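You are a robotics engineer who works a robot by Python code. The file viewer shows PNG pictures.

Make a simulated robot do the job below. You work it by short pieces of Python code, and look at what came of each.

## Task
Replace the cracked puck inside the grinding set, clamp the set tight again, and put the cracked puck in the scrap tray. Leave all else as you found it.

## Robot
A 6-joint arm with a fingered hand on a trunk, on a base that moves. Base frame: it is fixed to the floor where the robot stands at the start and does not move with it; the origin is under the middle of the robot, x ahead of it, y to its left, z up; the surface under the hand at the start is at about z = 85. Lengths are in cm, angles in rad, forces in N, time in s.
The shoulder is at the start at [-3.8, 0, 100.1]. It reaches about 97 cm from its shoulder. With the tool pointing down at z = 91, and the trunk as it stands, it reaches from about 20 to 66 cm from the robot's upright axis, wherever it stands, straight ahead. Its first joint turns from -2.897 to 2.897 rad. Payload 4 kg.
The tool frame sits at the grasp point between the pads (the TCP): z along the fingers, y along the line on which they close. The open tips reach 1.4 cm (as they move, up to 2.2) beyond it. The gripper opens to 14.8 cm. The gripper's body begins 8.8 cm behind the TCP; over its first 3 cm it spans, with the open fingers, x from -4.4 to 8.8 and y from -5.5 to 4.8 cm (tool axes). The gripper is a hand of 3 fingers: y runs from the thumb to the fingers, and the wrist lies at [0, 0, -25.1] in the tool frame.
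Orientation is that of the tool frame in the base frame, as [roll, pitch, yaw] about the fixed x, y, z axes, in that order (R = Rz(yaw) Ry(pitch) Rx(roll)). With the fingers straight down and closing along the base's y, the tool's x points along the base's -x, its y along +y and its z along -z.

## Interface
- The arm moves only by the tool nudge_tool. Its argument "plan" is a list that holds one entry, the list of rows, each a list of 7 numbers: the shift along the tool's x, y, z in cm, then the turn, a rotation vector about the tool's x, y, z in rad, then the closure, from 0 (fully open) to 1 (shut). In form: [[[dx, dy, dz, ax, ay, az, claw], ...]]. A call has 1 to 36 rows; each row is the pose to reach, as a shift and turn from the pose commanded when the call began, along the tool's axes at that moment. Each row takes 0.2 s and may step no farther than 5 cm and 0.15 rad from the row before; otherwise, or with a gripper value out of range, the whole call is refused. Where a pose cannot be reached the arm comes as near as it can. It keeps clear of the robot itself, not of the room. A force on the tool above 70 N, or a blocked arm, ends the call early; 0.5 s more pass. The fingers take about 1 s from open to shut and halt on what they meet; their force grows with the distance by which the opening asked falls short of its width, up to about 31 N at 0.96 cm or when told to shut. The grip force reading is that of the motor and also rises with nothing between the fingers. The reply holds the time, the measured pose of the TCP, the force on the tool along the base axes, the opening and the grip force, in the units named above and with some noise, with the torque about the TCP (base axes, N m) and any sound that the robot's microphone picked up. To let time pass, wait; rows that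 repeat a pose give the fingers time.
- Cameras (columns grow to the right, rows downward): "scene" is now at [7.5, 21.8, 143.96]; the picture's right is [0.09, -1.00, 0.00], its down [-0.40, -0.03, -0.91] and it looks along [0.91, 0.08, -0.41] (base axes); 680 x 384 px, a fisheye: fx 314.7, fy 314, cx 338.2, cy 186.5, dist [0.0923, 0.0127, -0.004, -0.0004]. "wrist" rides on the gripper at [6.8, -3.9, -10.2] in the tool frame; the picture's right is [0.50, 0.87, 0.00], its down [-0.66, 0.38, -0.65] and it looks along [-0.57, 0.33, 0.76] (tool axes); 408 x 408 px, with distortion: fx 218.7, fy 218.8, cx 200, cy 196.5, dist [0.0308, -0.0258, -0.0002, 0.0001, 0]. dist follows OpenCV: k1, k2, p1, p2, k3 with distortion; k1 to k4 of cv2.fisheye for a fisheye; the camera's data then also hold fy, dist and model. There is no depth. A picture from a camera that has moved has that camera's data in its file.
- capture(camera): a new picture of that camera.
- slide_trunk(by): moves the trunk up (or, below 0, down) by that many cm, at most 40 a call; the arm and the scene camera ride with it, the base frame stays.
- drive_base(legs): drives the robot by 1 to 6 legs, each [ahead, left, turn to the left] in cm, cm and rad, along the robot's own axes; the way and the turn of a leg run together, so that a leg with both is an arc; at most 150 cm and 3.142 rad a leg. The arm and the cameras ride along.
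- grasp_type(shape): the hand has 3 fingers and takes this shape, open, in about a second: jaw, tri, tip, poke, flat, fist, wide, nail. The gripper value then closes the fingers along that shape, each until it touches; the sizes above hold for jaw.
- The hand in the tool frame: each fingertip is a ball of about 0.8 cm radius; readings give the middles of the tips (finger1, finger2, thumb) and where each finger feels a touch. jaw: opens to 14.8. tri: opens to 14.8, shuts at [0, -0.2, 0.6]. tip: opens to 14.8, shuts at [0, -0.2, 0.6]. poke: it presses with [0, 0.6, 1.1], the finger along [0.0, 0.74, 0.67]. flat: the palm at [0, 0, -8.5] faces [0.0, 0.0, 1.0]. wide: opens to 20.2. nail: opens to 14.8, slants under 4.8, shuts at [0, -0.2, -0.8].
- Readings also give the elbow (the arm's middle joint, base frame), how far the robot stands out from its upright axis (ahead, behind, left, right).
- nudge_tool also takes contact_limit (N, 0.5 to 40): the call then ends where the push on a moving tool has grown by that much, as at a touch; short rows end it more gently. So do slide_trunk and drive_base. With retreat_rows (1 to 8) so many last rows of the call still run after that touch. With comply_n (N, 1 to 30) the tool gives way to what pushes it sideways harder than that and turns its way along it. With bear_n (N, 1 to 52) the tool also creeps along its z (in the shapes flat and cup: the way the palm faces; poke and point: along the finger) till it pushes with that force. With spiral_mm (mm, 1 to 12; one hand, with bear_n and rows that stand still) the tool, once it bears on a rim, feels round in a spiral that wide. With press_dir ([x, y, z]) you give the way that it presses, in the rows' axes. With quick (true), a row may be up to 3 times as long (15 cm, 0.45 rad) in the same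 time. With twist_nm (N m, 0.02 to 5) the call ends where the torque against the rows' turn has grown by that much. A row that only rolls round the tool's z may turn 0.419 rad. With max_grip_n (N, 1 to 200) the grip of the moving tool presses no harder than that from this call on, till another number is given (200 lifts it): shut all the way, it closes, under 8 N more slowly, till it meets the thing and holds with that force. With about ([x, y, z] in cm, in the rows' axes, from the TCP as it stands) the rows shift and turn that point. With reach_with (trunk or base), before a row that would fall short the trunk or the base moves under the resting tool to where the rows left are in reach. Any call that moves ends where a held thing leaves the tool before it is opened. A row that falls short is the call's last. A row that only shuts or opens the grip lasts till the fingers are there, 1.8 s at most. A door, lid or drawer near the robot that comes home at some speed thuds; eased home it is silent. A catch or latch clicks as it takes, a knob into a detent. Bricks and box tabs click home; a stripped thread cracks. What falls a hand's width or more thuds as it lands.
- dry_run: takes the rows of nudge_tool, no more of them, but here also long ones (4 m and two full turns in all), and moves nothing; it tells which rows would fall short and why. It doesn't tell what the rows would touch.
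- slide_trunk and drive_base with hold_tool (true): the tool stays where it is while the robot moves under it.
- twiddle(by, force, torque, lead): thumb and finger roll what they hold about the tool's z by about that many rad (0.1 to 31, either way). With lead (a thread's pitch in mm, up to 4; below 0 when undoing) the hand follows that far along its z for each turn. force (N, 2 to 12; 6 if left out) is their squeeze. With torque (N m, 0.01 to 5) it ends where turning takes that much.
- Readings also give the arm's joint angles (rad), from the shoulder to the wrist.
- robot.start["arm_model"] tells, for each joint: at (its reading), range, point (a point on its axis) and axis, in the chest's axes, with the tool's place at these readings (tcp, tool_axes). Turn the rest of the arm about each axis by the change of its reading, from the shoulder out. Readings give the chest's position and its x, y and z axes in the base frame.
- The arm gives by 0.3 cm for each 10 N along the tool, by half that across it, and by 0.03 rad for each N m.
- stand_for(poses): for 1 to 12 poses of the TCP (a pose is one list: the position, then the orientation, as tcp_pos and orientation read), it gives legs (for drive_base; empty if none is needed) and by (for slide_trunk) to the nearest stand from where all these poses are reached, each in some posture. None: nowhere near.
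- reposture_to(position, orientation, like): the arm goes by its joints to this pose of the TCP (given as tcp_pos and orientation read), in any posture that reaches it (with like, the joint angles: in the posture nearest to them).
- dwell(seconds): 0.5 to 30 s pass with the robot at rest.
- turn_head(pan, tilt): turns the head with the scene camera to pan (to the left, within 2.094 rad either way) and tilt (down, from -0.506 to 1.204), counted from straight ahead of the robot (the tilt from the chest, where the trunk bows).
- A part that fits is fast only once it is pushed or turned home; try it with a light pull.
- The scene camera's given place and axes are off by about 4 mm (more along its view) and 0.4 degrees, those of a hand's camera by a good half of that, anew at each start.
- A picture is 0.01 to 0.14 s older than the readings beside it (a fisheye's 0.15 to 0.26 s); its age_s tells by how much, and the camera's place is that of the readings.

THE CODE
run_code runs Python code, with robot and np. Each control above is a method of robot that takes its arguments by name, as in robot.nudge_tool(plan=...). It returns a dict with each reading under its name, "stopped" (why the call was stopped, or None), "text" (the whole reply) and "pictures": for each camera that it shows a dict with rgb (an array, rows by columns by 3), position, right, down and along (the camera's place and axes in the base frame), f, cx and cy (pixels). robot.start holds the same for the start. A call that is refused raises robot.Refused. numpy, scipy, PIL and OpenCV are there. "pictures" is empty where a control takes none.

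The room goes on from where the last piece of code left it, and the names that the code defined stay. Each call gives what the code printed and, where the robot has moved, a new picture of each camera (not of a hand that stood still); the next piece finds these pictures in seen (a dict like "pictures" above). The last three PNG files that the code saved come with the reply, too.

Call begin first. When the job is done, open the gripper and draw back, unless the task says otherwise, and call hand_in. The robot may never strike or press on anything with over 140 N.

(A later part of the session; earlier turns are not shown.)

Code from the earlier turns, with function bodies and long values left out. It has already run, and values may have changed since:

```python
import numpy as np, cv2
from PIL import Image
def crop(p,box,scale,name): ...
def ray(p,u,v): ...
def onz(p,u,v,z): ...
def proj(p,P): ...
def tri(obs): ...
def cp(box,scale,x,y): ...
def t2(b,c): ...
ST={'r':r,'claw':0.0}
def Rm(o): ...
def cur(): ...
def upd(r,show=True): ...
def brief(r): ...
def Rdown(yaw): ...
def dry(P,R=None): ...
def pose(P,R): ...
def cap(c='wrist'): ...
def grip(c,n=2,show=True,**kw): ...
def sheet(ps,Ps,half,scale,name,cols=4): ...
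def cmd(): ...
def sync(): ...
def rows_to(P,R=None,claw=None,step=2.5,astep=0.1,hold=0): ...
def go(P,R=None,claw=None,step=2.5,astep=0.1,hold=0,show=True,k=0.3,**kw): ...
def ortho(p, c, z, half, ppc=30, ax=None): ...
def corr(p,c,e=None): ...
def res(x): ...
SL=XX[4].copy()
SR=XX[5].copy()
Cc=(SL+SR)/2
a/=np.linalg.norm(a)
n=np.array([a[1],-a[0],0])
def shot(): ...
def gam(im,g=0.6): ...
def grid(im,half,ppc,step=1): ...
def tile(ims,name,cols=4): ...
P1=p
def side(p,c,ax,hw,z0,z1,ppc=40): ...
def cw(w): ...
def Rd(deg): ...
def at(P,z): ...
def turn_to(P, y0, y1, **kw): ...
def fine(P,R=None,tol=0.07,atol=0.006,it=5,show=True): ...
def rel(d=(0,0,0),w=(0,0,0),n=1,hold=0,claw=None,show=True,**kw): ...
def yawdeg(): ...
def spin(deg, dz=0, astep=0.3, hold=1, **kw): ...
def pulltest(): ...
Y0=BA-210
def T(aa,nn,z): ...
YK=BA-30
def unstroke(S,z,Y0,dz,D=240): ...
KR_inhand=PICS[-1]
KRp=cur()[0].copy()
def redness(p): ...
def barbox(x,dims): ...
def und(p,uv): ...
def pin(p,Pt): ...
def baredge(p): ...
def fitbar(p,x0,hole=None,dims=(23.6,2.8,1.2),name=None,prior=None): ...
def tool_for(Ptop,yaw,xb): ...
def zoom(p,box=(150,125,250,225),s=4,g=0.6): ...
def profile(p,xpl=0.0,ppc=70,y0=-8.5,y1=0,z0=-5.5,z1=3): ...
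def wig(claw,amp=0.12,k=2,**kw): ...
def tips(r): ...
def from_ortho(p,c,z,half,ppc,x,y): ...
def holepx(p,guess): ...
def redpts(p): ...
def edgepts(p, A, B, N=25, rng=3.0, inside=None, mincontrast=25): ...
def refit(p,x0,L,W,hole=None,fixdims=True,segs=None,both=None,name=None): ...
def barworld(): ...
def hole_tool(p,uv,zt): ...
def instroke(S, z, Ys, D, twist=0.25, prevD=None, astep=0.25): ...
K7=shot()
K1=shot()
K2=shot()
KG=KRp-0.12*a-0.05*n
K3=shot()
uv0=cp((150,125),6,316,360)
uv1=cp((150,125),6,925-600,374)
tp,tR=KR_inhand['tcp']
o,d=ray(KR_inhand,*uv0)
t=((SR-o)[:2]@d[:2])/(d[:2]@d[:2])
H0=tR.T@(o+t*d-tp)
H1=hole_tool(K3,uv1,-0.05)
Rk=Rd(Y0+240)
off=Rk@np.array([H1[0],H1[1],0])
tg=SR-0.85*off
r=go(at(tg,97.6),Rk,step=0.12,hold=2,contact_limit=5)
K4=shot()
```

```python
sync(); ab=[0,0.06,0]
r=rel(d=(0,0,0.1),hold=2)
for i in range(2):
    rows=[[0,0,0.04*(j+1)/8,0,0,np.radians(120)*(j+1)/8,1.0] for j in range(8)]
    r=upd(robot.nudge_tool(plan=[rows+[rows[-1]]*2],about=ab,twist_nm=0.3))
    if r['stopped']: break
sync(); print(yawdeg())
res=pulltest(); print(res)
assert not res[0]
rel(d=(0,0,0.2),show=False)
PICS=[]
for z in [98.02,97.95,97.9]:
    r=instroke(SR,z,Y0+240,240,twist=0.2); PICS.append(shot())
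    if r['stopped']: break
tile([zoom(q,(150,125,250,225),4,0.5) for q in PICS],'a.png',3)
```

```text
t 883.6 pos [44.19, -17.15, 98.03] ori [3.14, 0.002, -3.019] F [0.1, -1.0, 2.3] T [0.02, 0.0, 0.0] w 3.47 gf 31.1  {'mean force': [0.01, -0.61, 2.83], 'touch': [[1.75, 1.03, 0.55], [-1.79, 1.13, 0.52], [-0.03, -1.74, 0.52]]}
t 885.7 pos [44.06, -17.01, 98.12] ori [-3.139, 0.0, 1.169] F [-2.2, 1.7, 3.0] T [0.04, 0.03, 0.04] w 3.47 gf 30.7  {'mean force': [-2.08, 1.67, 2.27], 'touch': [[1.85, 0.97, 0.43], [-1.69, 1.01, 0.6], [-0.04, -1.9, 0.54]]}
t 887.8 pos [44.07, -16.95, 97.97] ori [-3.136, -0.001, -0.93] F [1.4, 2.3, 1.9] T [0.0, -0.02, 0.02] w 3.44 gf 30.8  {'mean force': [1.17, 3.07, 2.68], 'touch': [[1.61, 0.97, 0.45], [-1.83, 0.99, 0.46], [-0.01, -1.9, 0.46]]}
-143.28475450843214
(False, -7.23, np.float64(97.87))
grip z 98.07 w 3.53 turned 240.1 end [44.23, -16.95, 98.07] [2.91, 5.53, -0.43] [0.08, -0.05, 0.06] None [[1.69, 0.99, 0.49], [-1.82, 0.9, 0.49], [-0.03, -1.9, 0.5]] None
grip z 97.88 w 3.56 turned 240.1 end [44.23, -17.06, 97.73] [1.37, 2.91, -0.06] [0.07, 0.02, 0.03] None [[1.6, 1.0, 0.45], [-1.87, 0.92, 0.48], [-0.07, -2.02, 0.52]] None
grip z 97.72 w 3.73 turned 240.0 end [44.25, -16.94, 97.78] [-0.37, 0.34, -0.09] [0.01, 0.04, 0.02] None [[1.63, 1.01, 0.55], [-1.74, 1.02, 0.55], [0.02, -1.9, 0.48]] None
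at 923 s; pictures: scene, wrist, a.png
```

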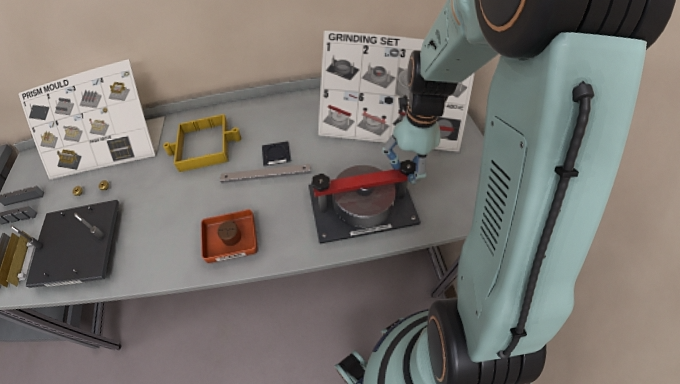

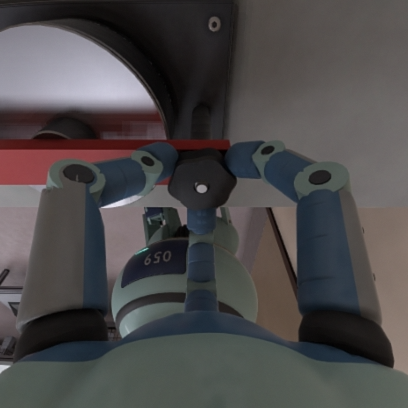

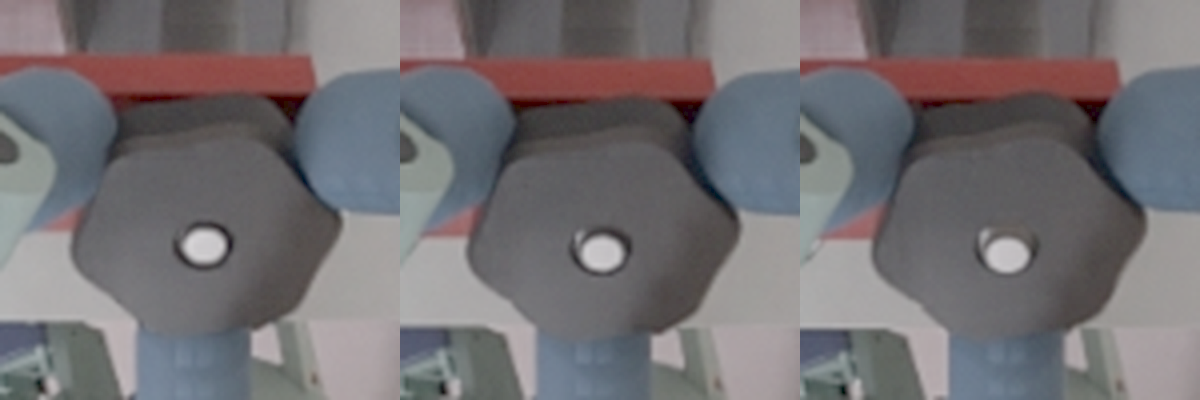

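```python
grip(cw(5.6),show=False); sync()
go(at(SR,103),Rd(Y0),step=1.5); go(at(SL,103)); go(at(SL,99),hold=1)
PICS=[]
for z,Ys,D in [(97.95,Y0+253,240),(97.9,Y0+255,120),(97.85,Y0+257,240)]:
    r=instroke(SL,z,Ys,D,twist=0.2,astep=0.25 if D==120 or z>97.92 else 0.12); PICS.append(shot())
    if r['stopped']: break
tile([zoom(q,(150,125,250,225),4,0.5) for q in PICS],'a.png',3)
```

```text
t 926.6 pos [44.1, -17.14, 102.99] ori [-3.14, -0.002, -0.928] F [0.5, 0.3, 0.2] T [0.01, 0.01, -0.05] w 5.54 gf 0.1  
t 928.9 pos [51.76, 1.25, 102.93] ori [-3.141, -0.004, -0.92] F [-0.3, -0.2, -0.4] T [-0.01, 0.04, 0.03] w 5.54 gf 0.1  
t 929.7 pos [51.75, 1.22, 99.15] ori [-3.141, -0.001, -0.917] F [-0.7, -0.5, 0.5] T [0.0, -0.04, -0.01] w 5.54 gf 0.0  
grip z 97.83 w 3.74 turned 239.9 end [52.0, 1.58, 97.8] [-1.63, 4.35, 0.06] [0.03, -0.01, 0.0] None [[1.87, 1.18, 0.47], [-1.73, 1.11, 0.49], [0.11, -1.89, 0.46]] None
grip z 97.77 w 3.58 turned 120.3 end [51.73, 1.59, 97.78] [-2.31, 5.0, 0.16] [0.03, 0.02, 0.07] None [[1.81, 1.01, 0.51], [-1.83, 1.02, 0.52], [0.13, -1.84, 0.51]] None
Traceback (most recent call last):
  File "code86", line 6, in <module>
    r=instroke(SL,z,Ys,D,twist=0.2,astep=0.25 if D==120 or z>97.92 else 0.12); PICS.append(shot())
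  File "code82", line 10, in instroke
    r=spin(-D,dz=-0.125*D/360,astep=astep,hold=2,twist_nm=twist)
  File "code22", line 5, in spin
    return rel(d=(0,0,-dz),w=(0,0,-np.radians(deg)),n=m,hold=hold,show=False,**kw)
  File "code19", line 6, in rel
    r=robot.nudge_tool(plan=[rows+[rows[-1]]*hold],**kw); ST['claw']=claw; upd(r,show)
Refused: the rows must be a list of 1 to 36 entries
at 959 s; pictures: scene, wrist
```

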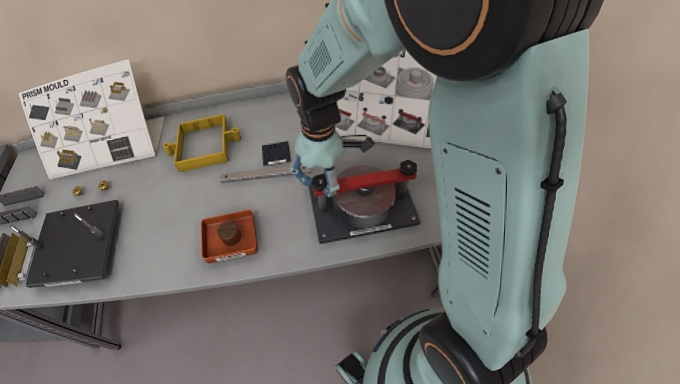

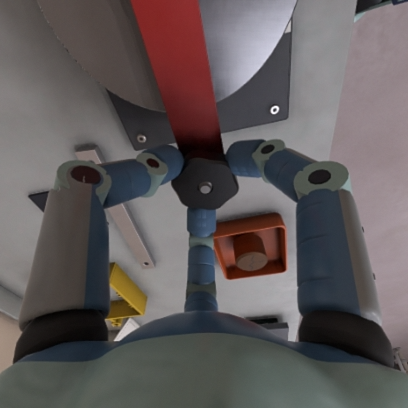

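```python
def snug(step=20,N=12,lim=0.2,twist=0.25):
    y0=yawdeg()
    for i in range(N):
        r=spin(-step,dz=-0.125*step/360,astep=0.06,hold=2,twist_nm=twist)
        print(round((y0-yawdeg())%360,1),'Tz',r['wrist_torque'][2],r.get('mean force',r['ft_force']),r['tcp_pos'],r['stopped'],r.get('sound'))
        if r['stopped'] or r['wrist_torque'][2]>lim: break
    return r
KA=shot(); r=snug(); KB=shot()
tile([zoom(q,(150,125,250,225),6,0.5) for q in (KA,KB)],'a.png',2)
```

```text
19.7 Tz 0.03 [-1.85, -2.35, -0.1] [51.85, 1.12, 98.03] None None
40.0 Tz 0.05 [-4.34, -0.64, -2.28] [51.77, 1.12, 97.97] None None
60.2 Tz 0.02 [-7.01, 0.24, 0.86] [51.74, 1.2, 97.86] None None
80.1 Tz 0.07 [-7.2, 2.51, -0.24] [51.67, 1.35, 97.92] None None
100.1 Tz 0.03 [-6.93, 5.86, 0.1] [51.61, 1.47, 97.81] None None
120.0 Tz 0.09 [-6.01, 9.53, 0.19] [51.83, 1.45, 97.83] None None
140.0 Tz 0.09 [-4.05, 11.02, -0.08] [51.9, 1.59, 98.01] None None
160.0 Tz 0.11 [-4.14, 11.07, -0.06] [51.86, 1.59, 97.83] None None
179.4 Tz 0.17 [-1.11, 11.93, 0.33] [52.01, 1.56, 97.94] None None
199.2 Tz 0.26 [0.0, 10.74, 0.05] [52.05, 1.56, 97.95] None None
at 978 s; pictures: scene, wrist, a.png
```

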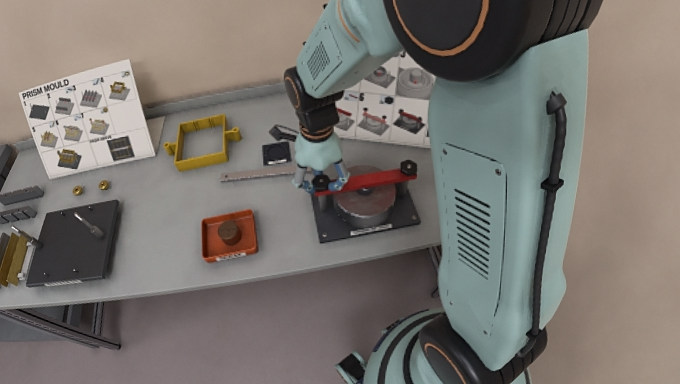

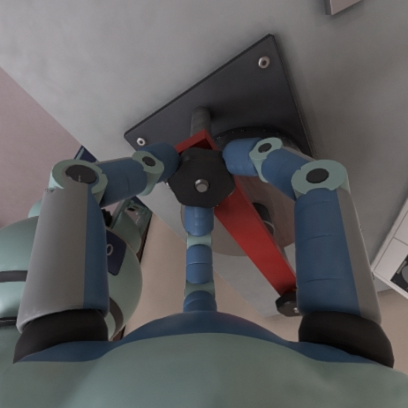

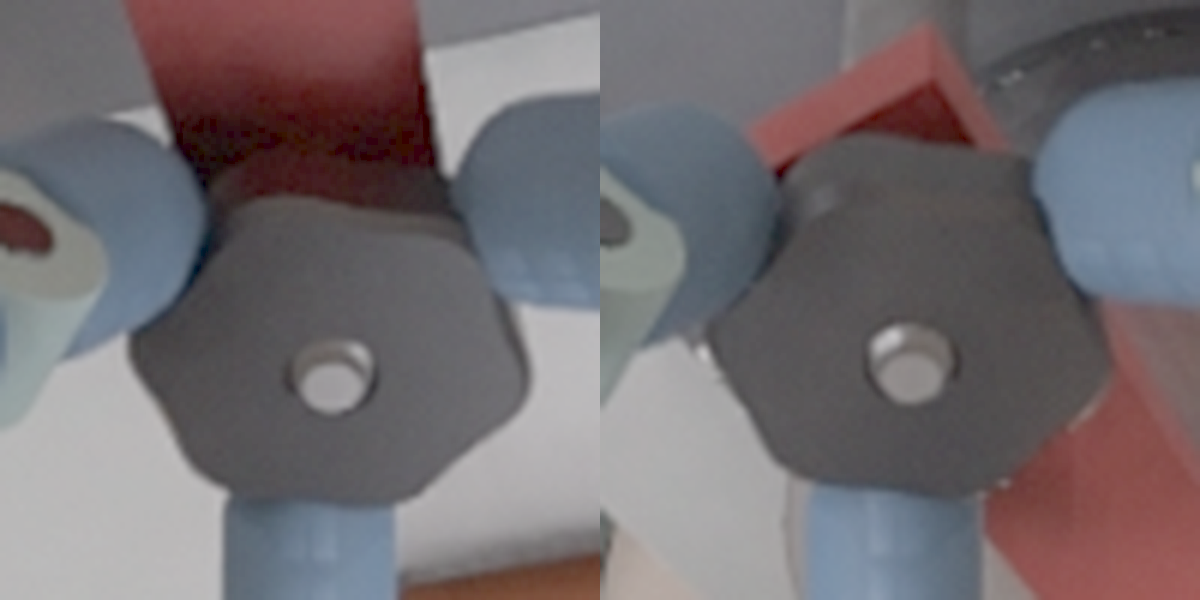

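```python
def regrip(S,z,Ys):
    grip(cw(5.4),show=False); sync()
    y=yawdeg(); y=y-360 if y>170 else y
    if np.linalg.norm((cur()[0]-S)[:2])>3:
        go(at(cur()[0],103),Rd(y),step=1.5,show=False); go(at(S,103),show=False)
    else: go(at(S,z+0.3),Rd(y),show=False)
    if abs(Ys-y)>1: spin(Ys-y,astep=0.4)
    go(at(S,z+0.8),Rd(Ys),step=1.2,hold=1,show=False)
    go(at(S,z),Rd(Ys),step=0.4,hold=1,show=False)
    fine(at(S,z),tol=0.12,it=4,show=False)
    grip(cw(4.4),n=2,show=False); r=grip(1,n=3); return r
regrip(SR,97.85,Y0+240)
KA=shot(); r=snug(); KB=shot()
tile([zoom(q,(150,125,250,225),6,0.5) for q in (KA,KB)],'a.png',2)
```

```text
fine [-0.06 -0.04 -0.04]
t 990.5 pos [44.11, -16.94, 97.84] ori [3.139, -0.005, -3.016] F [0.6, -0.4, 0.0] T [0.05, 0.04, -0.03] w 3.5 gf 21.2  {'mean force': [0.04, -0.1, 0.14], 'touch': [[1.72, 0.99, 0.65], [-1.73, 1.03, 0.55], [0.02, -2.01, 0.48]]}
19.5 Tz 0.02 [1.56, -1.26, 0.4] [44.11, -16.95, 97.81] None None
39.7 Tz 0.02 [1.92, -1.17, 0.08] [44.11, -16.96, 97.8] None None
59.5 Tz 0.05 [1.98, -1.71, 0.2] [44.13, -16.96, 97.83] None None
79.7 Tz 0.01 [2.03, -1.53, -0.11] [44.11, -16.99, 97.79] None None
99.8 Tz 0.03 [1.79, -1.33, 0.03] [44.13, -16.98, 97.78] None None
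119.6 Tz -0.01 [0.37, -3.86, 0.15] [44.12, -16.98, 97.76] None None
139.6 Tz 0.06 [-1.6, -3.02, -0.78] [44.11, -16.99, 97.76] None None
159.6 Tz 0.11 [-1.23, -2.61, -0.02] [44.09, -16.99, 97.75] None None
179.6 Tz 0.17 [-3.39, -1.22, -0.07] [44.08, -16.98, 97.74] None None
199.5 Tz 0.27 [-1.88, -3.17, -0.33] [44.12, -16.93, 97.79] None None
at 1009 s; pictures: scene, wrist, a.png
```

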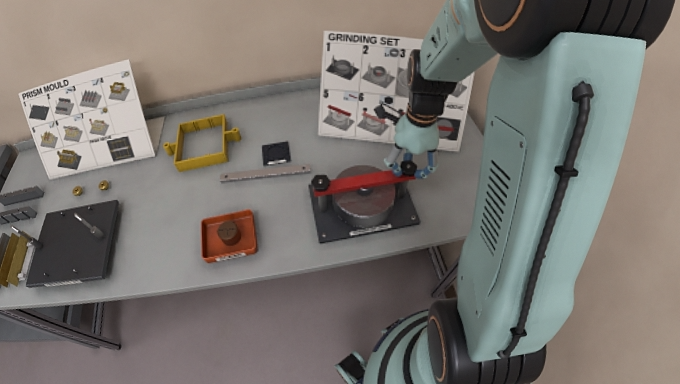

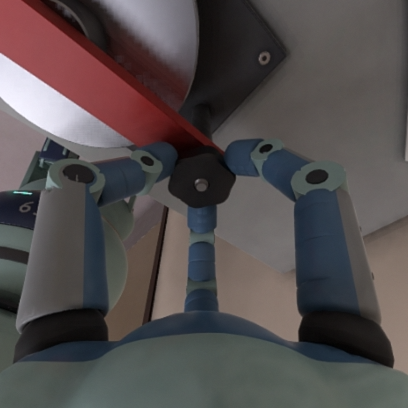

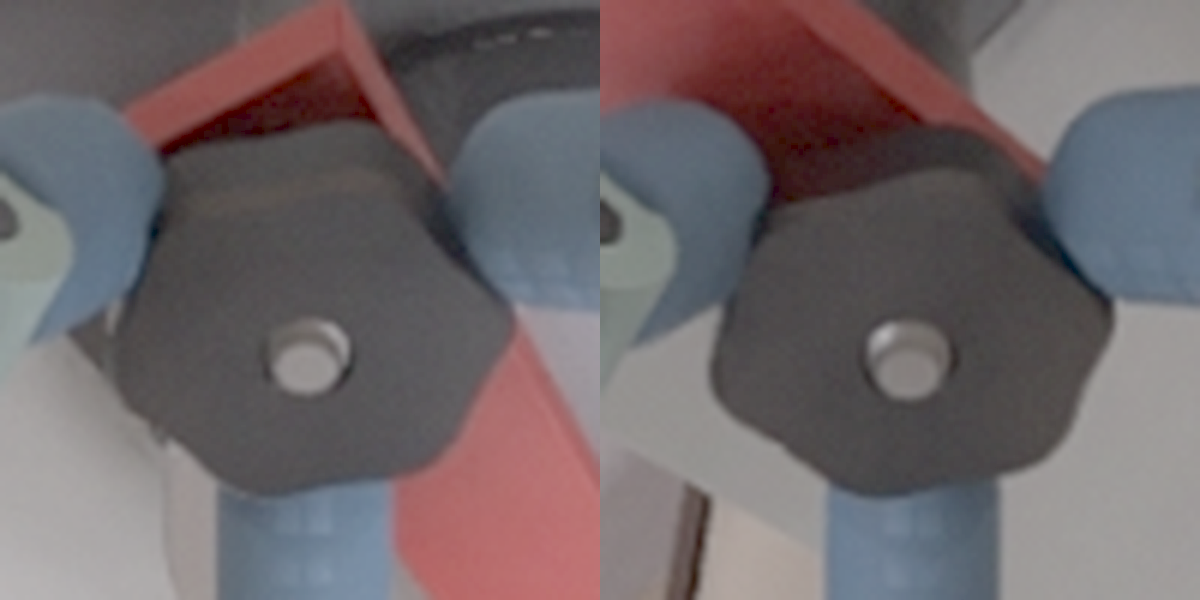

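```python
regrip(SR,97.82,Y0+240-20+14)
KA=shot(); r=snug(step=10,N=9,lim=0.48,twist=0.6); KB=shot()
r=upd(robot.dwell(seconds=1))
tile([zoom(q,(150,125,250,225),6,0.5) for q in (KA,KB)],'a.png',2)
```

```text
fine [ 0.02 -0.12  0.  ]
  fine [-0.04 -0.18  0.06]
  fine [-0.11  0.24  0.07]
  fine [ 0.06 -0.11 -0.15]
t 1020.0 pos [44.05, -17.08, 97.76] ori [3.142, -0.001, -3.123] F [-1.5, -2.6, -0.2] T [-0.01, -0.01, -0.14] w 3.66 gf 30.8  {'mean force': [-0.49, -0.72, 0.27], 'touch': [[1.77, 0.88, 0.56], [-1.81, 1.2, 0.45], [-0.08, -2.02, 0.52]]}
9.5 Tz 0.16 [1.99, -1.36, 0.27] [44.12, -16.89, 97.82] None None
19.0 Tz 0.34 [2.14, -1.76, -0.01] [44.09, -16.88, 97.83] None None
29.3 Tz 0.34 [-0.67, 0.03, 0.28] [44.07, -16.87, 97.83] None None
38.8 Tz 0.39 [-0.59, 0.0, 0.01] [44.07, -16.85, 97.85] None None
49.1 Tz 0.48 [-1.01, 0.25, -0.14] [44.09, -16.84, 97.85] None None
58.8 Tz 0.47 [1.42, 1.64, 0.27] [44.1, -16.87, 97.84] None None
68.8 Tz 0.55 [0.04, -0.54, -0.03] [44.11, -16.86, 97.85] None None
t 1029.5 pos [44.11, -16.84, 97.85] ori [3.141, 0.0, 1.959] F [-0.8, -0.3, 0.0] T [-0.02, -0.01, 0.58] w 3.61 gf 30.9  {'mean force': [0.2, 0.17, -0.04], 'touch': [[1.71, 0.76, 0.5], [-1.69, 1.09, 0.43], [0.02, -1.96, 0.47]]}
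at 1030 s; pictures: scene, wrist, a.png
```

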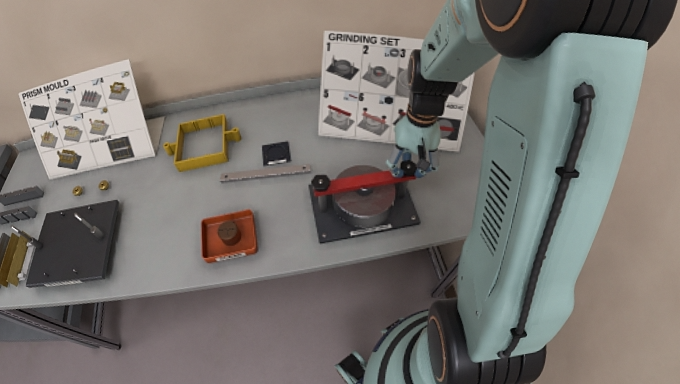

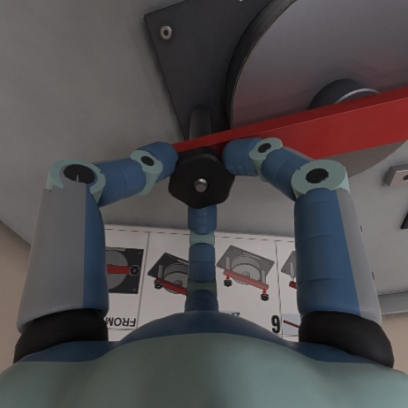

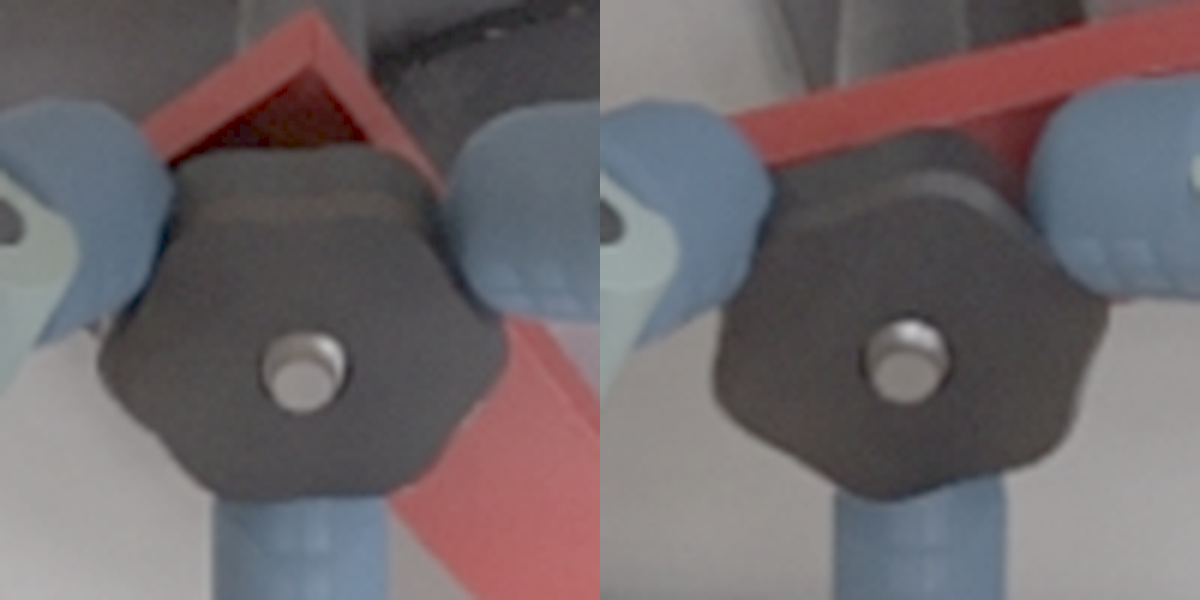

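```python
spin(6,astep=0.06,hold=2); brief(ST['r'])
grip(cw(5.4),n=3); upd(robot.dwell(seconds=1.5)); KC=shot()
regrip(SL,97.82,Y0+257-19-8)
KD=shot(); r=snug(step=10,N=9,lim=0.52,twist=0.6); KE=shot()
r=upd(robot.dwell(seconds=1))
tile([grid(gam(ortho(p,S_,97.5,3.2,50),0.5),3.2,50) for p,S_ in [(KB,SR),(KC,SR),(KD,SL),(KE,SL)]],'a.png',4)
```

```text
t 1030.4 pos [44.14, -16.76, 97.74] ori [-3.14, 0.0, 2.059] F [-1.3, 3.7, 0.6] T [-0.01, -0.02, 0.44] w 3.62 gf 30.8  {'mean force': [-0.62, 2.21, 0.17], 'touch': [[1.47, 1.12, 0.42], [-2.02, 0.83, 0.46], [-0.02, -1.96, 0.48]]}
t 1032.4 pos [44.07, -17.05, 97.88] ori [-3.141, 0.001, 2.046] F [0.5, 0.8, 0.8] T [0.01, 0.04, -0.02] w 5.35 gf 0.1  {'mean force': [-0.11, 0.5, -0.58]}
t 1033.9 pos [44.07, -17.05, 97.88] ori [-3.14, 0.0, 2.043] F [0.1, -1.1, -0.2] T [0.01, -0.02, -0.01] w 5.35 gf 0.1  {'mean force': [0.11, -0.25, -0.1]}
  fine [-0.02  0.14  0.  ]
  fine [0.01 0.13 0.  ]
  fine [-0.04 -0.04  0.02]
  fine [ 0.04  0.01 -0.18]
t 1045.1 pos [51.88, 1.35, 97.84] ori [-3.14, -0.004, 3.091] F [-0.6, -1.4, 0.2] T [0.05, -0.01, -0.04] w 3.61 gf 31.2  {'mean force': [-0.3, -0.73, 0.27], 'touch': [[1.72, 1.11, 0.43], [-1.74, 1.1, 0.67], [-0.1, -2.04, 0.5]]}
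9.9 Tz 0.13 [-1.39, -2.36, -0.37] [51.95, 1.42, 97.81] None None
19.5 Tz 0.34 [-1.86, -2.72, 0.12] [51.91, 1.42, 97.8] None None
29.6 Tz 0.4 [-0.39, 0.02, -0.64] [51.88, 1.49, 97.88] None None
39.4 Tz 0.42 [-0.39, -0.84, -0.46] [51.91, 1.48, 97.86] None None
49.2 Tz 0.45 [-0.12, -0.45, -0.05] [51.92, 1.47, 97.86] None None
59.2 Tz 0.53 [-0.51, -0.65, -0.26] [51.93, 1.45, 97.86] None None
t 1054.0 pos [51.93, 1.45, 97.86] ori [-3.14, -0.003, 2.06] F [-0.7, -0.8, 0.7] T [0.02, -0.02, 0.52] w 3.67 gf 30.8  {'mean force': [-0.48, -0.44, 0.15], 'touch': [[1.79, 0.94, 0.47], [-1.55, 0.97, 0.39], [-0.05, -1.96, 0.55]]}
at 1054 s; pictures: scene, wrist, a.png
```

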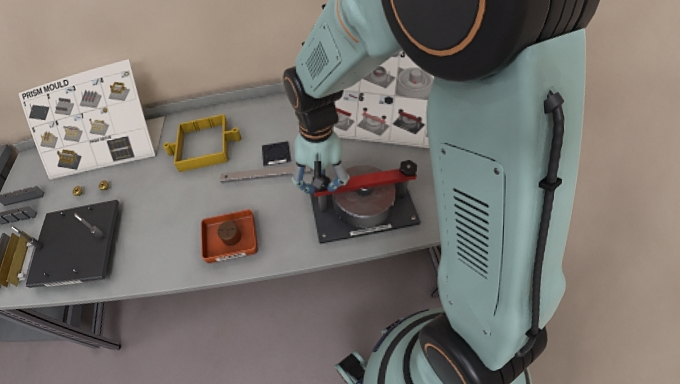

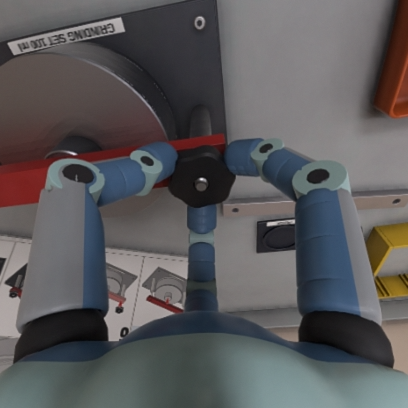

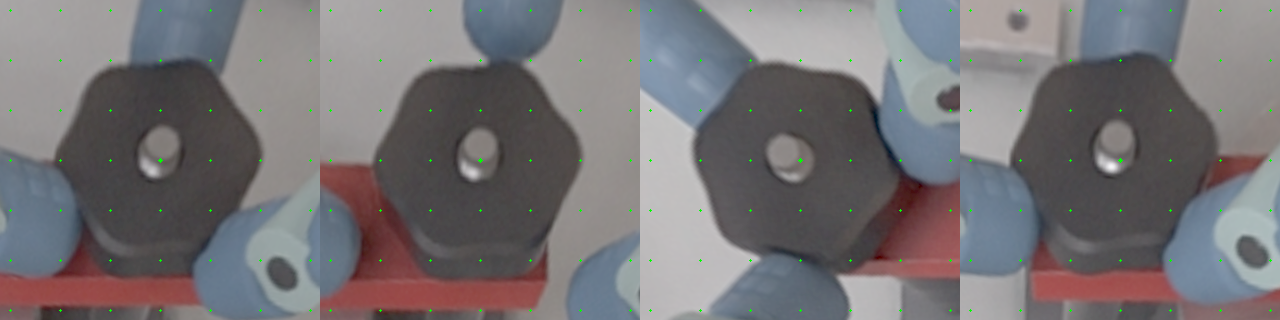

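```python
grip(cw(5.6),n=3); upd(robot.dwell(seconds=1)); sync()
go(at(SL,105),step=1.2)
go((40,0,108),Rd(40),claw=cw(8.86),astep=0.14)
go((35,0,102),hold=2); PF=shot()
Image.fromarray(np.vstack([side(P1,Cc-1.4*n,-a,14,88,100,45),side(PF,Cc-1.4*n,-a,14,88,100,45)])).save('a.png')
go((38,0,112),claw=0.0); 
upd(robot.grasp_type(shape='jaw')); ST['claw']=0
go((33,-20,118),Rd(90),astep=0.14,hold=2)
robot.turn_head(pan=-0.25,tilt=0.9)
SF=cap('scene'); crop(SF,(100,60,580,320),2.6,'b.png')
```

```text
t 1055.8 pos [51.89, 1.32, 97.88] ori [-3.139, -0.004, 2.044] F [-0.2, 0.5, 0.0] T [-0.05, 0.0, -0.03] w 5.67 gf 0.1  {'mean force': [0.02, -0.04, -0.5]}
t 1056.8 pos [51.89, 1.32, 97.88] ori [-3.139, -0.004, 2.044] F [-0.2, -0.1, -0.3] T [0.01, 0.0, 0.01] w 5.67 gf 0.1  {'mean force': [0.23, 0.21, 0.14]}
t 1058.4 pos [51.94, 1.68, 105.1] ori [3.136, 0.006, 2.044] F [-0.1, -0.8, 0.2] T [0.03, 0.0, -0.01] w 5.67 gf 0.0  
t 1059.8 pos [39.93, 0.2, 108.04] ori [3.138, 0.005, 2.264] F [-0.4, 0.6, -0.6] T [-0.01, 0.0, -0.02] w 8.78 gf 0.1  
t 1061.1 pos [34.94, -0.11, 102.07] ori [3.139, 0.005, 2.266] F [-1.0, -0.3, 0.3] T [0.02, 0.05, 0.02] w 8.78 gf 0.0  {'mean force': [-0.36, -0.31, -0.28]}
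t 1062.6 pos [37.8, 0.15, 112.05] ori [3.139, 0.005, 2.266] F [-0.3, -0.2, 0.1] T [0.04, 0.01, 0.02] w 14.68 gf 0.0  
t 1063.5 pos [37.77, 0.16, 112.07] ori [3.139, 0.005, 2.266] F [-0.3, 0.6, -0.9] T [-0.03, 0.0, 0.04] w 14.68 gf 0.1  
t 1064.7 pos [36.25, -7.31, 114.17] ori [3.141, -0.002, 2.586] F [-0.2, 0.6, -0.6] T [0.01, -0.02, -0.02] w 14.68 gf 0.1  {'out of reach, approached as far as the arm can': "row 4 (row 4: the arm would meet the robot's body; short by 1.8 cm and 0.07 rad)"}
at 1066 s; pictures: scene, wrist, a.png, b.png
```

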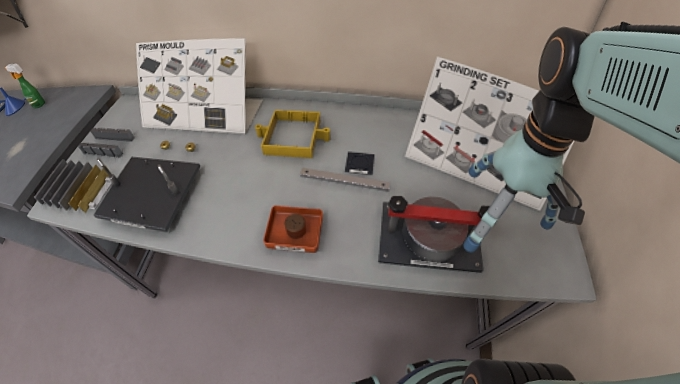

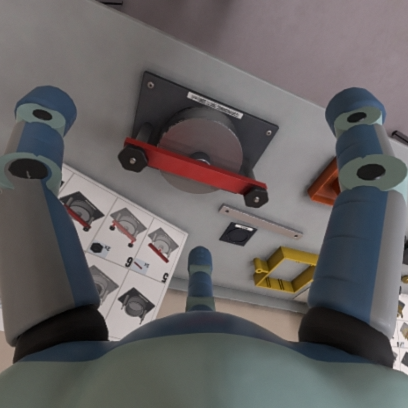

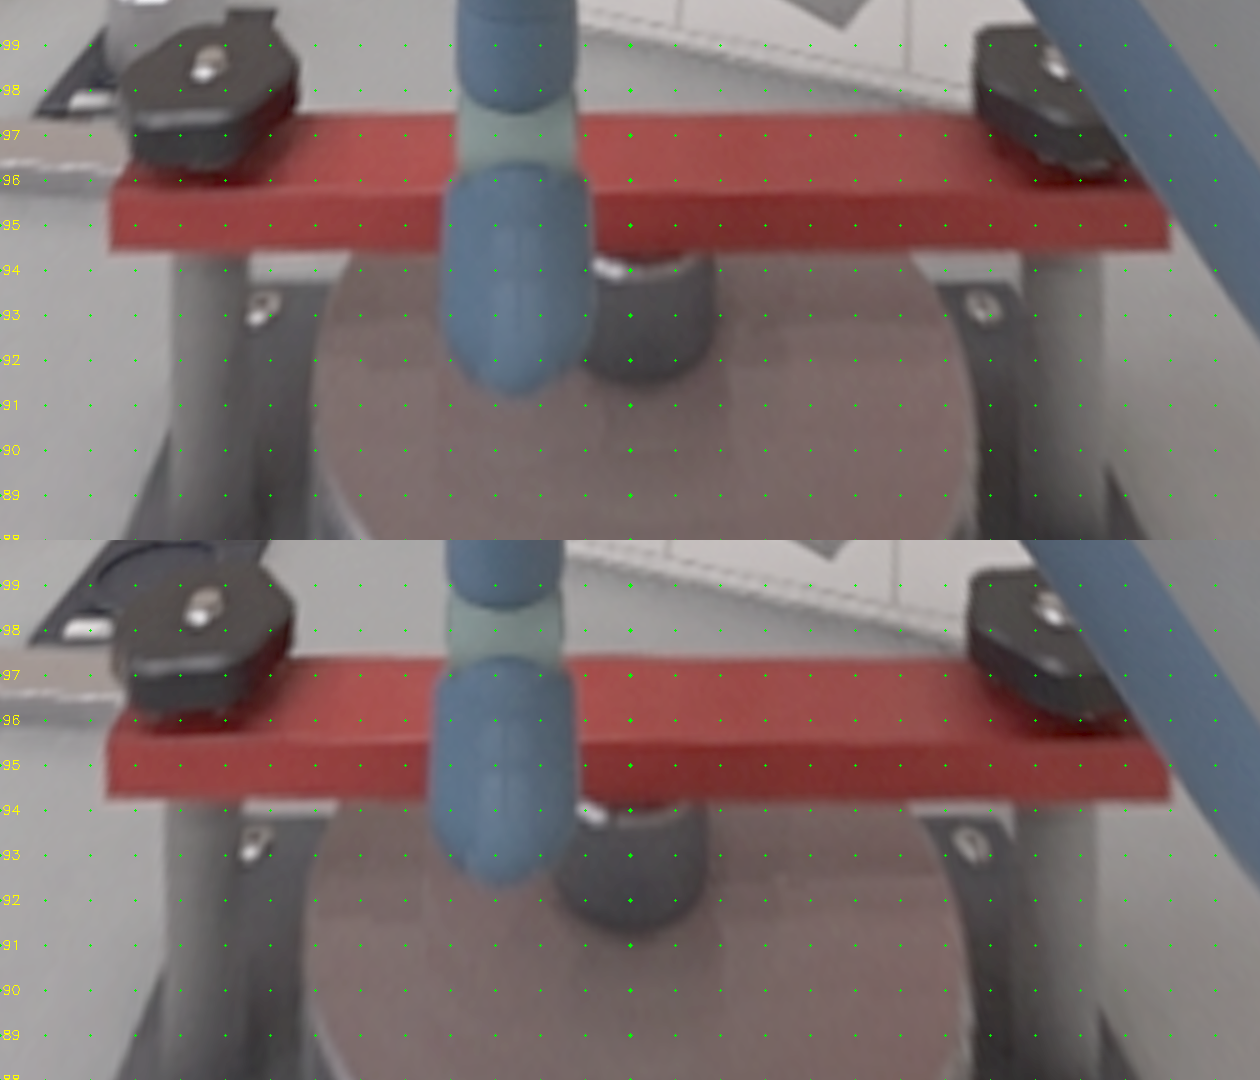

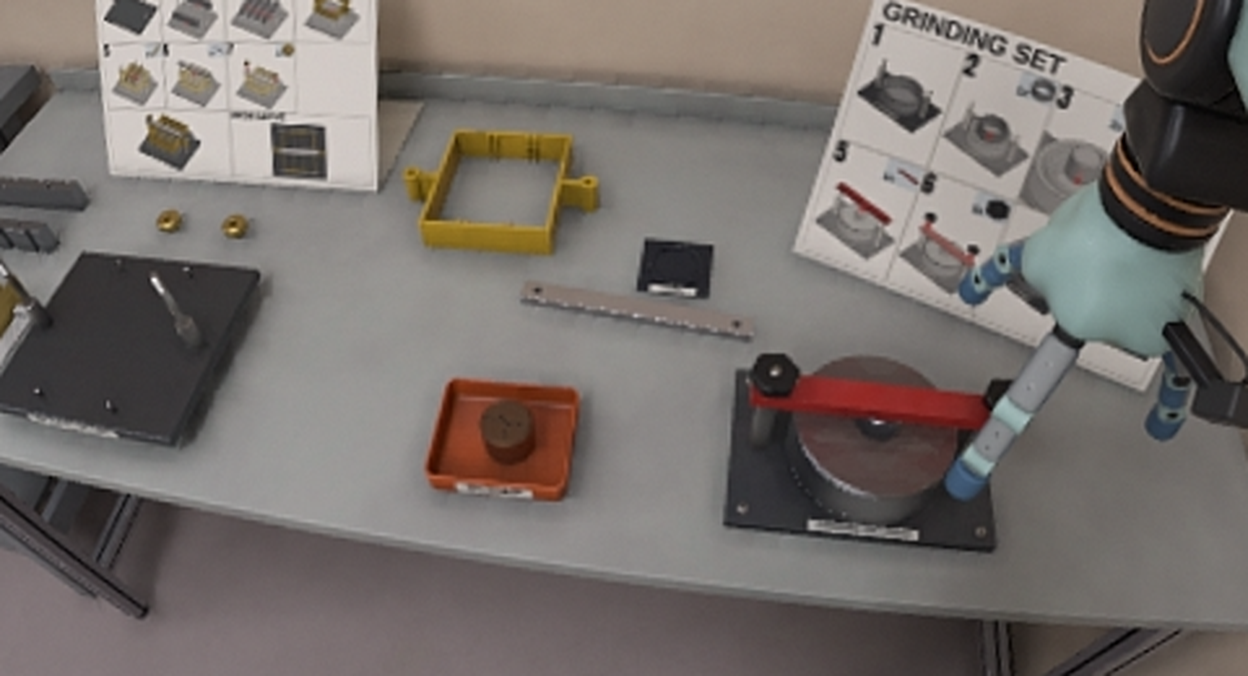

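```python
r=upd(robot.drive_base(legs=[[-12.7,-4,0]],contact_limit=10))
robot.turn_head(pan=-0.3,tilt=0.8); upd(robot.dwell(seconds=2))
SF=cap('scene'); crop(SF,(150,60,530,300),3.3,'a.png')
```

```text
t 1069.2 pos [23.59, -11.27, 114.14] ori [-3.14, 0.0, 2.584] F [-0.7, 0.2, 1.2] T [0.0, -0.04, 0.0] w 14.68 gf 0.1  
t 1072.3 pos [23.61, -11.32, 114.13] ori [-3.14, 0.0, 2.584] F [-1.0, 0.6, -0.4] T [-0.04, 0.01, -0.02] w 14.68 gf 0.0  {'mean force': [-0.08, -0.09, -0.04]}
at 1072 s; pictures: scene, wrist, a.png
```

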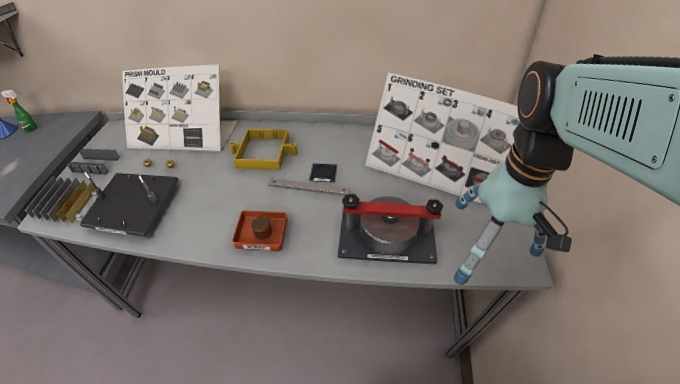

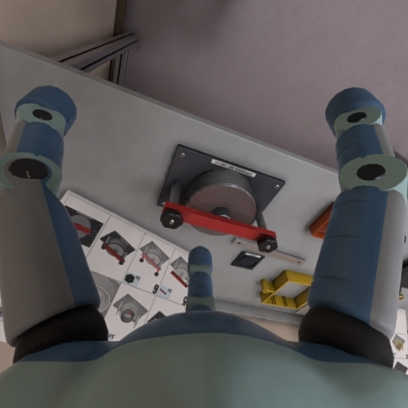

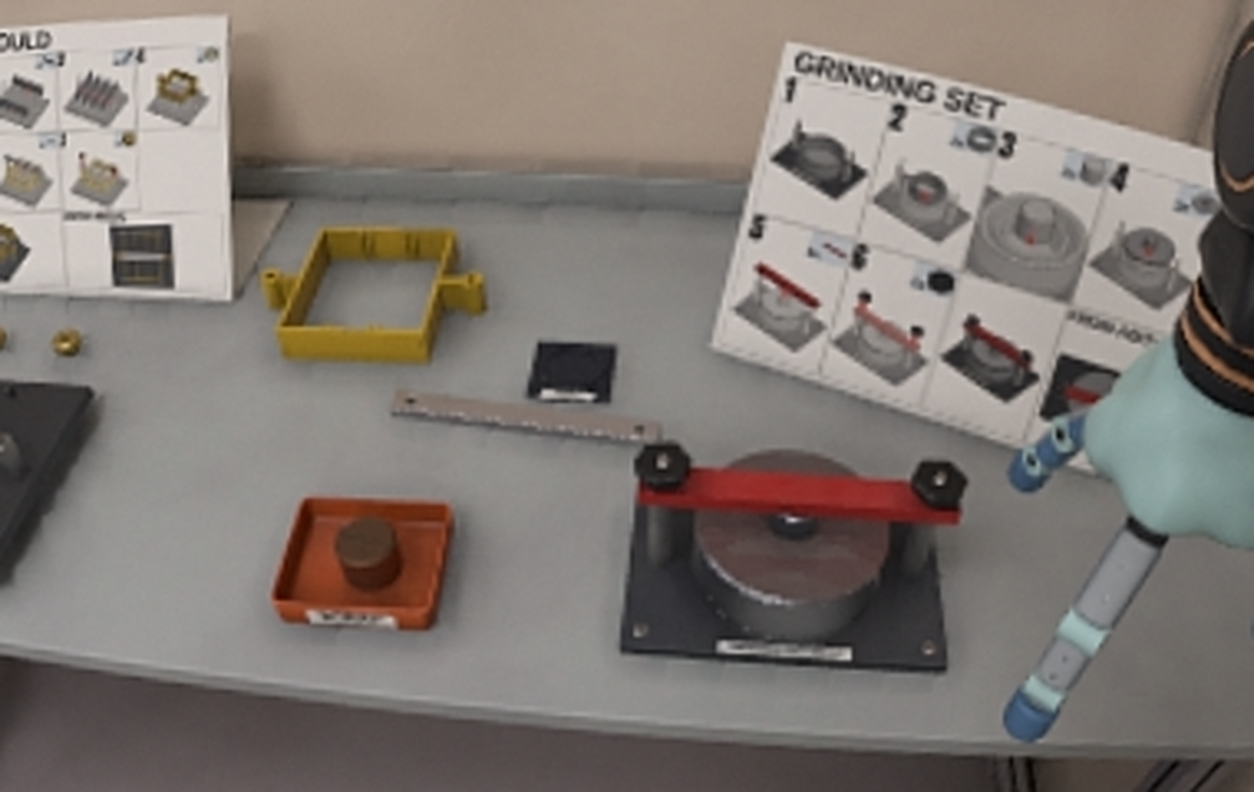

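Request:
hand_in()

```text
Handed in.
```

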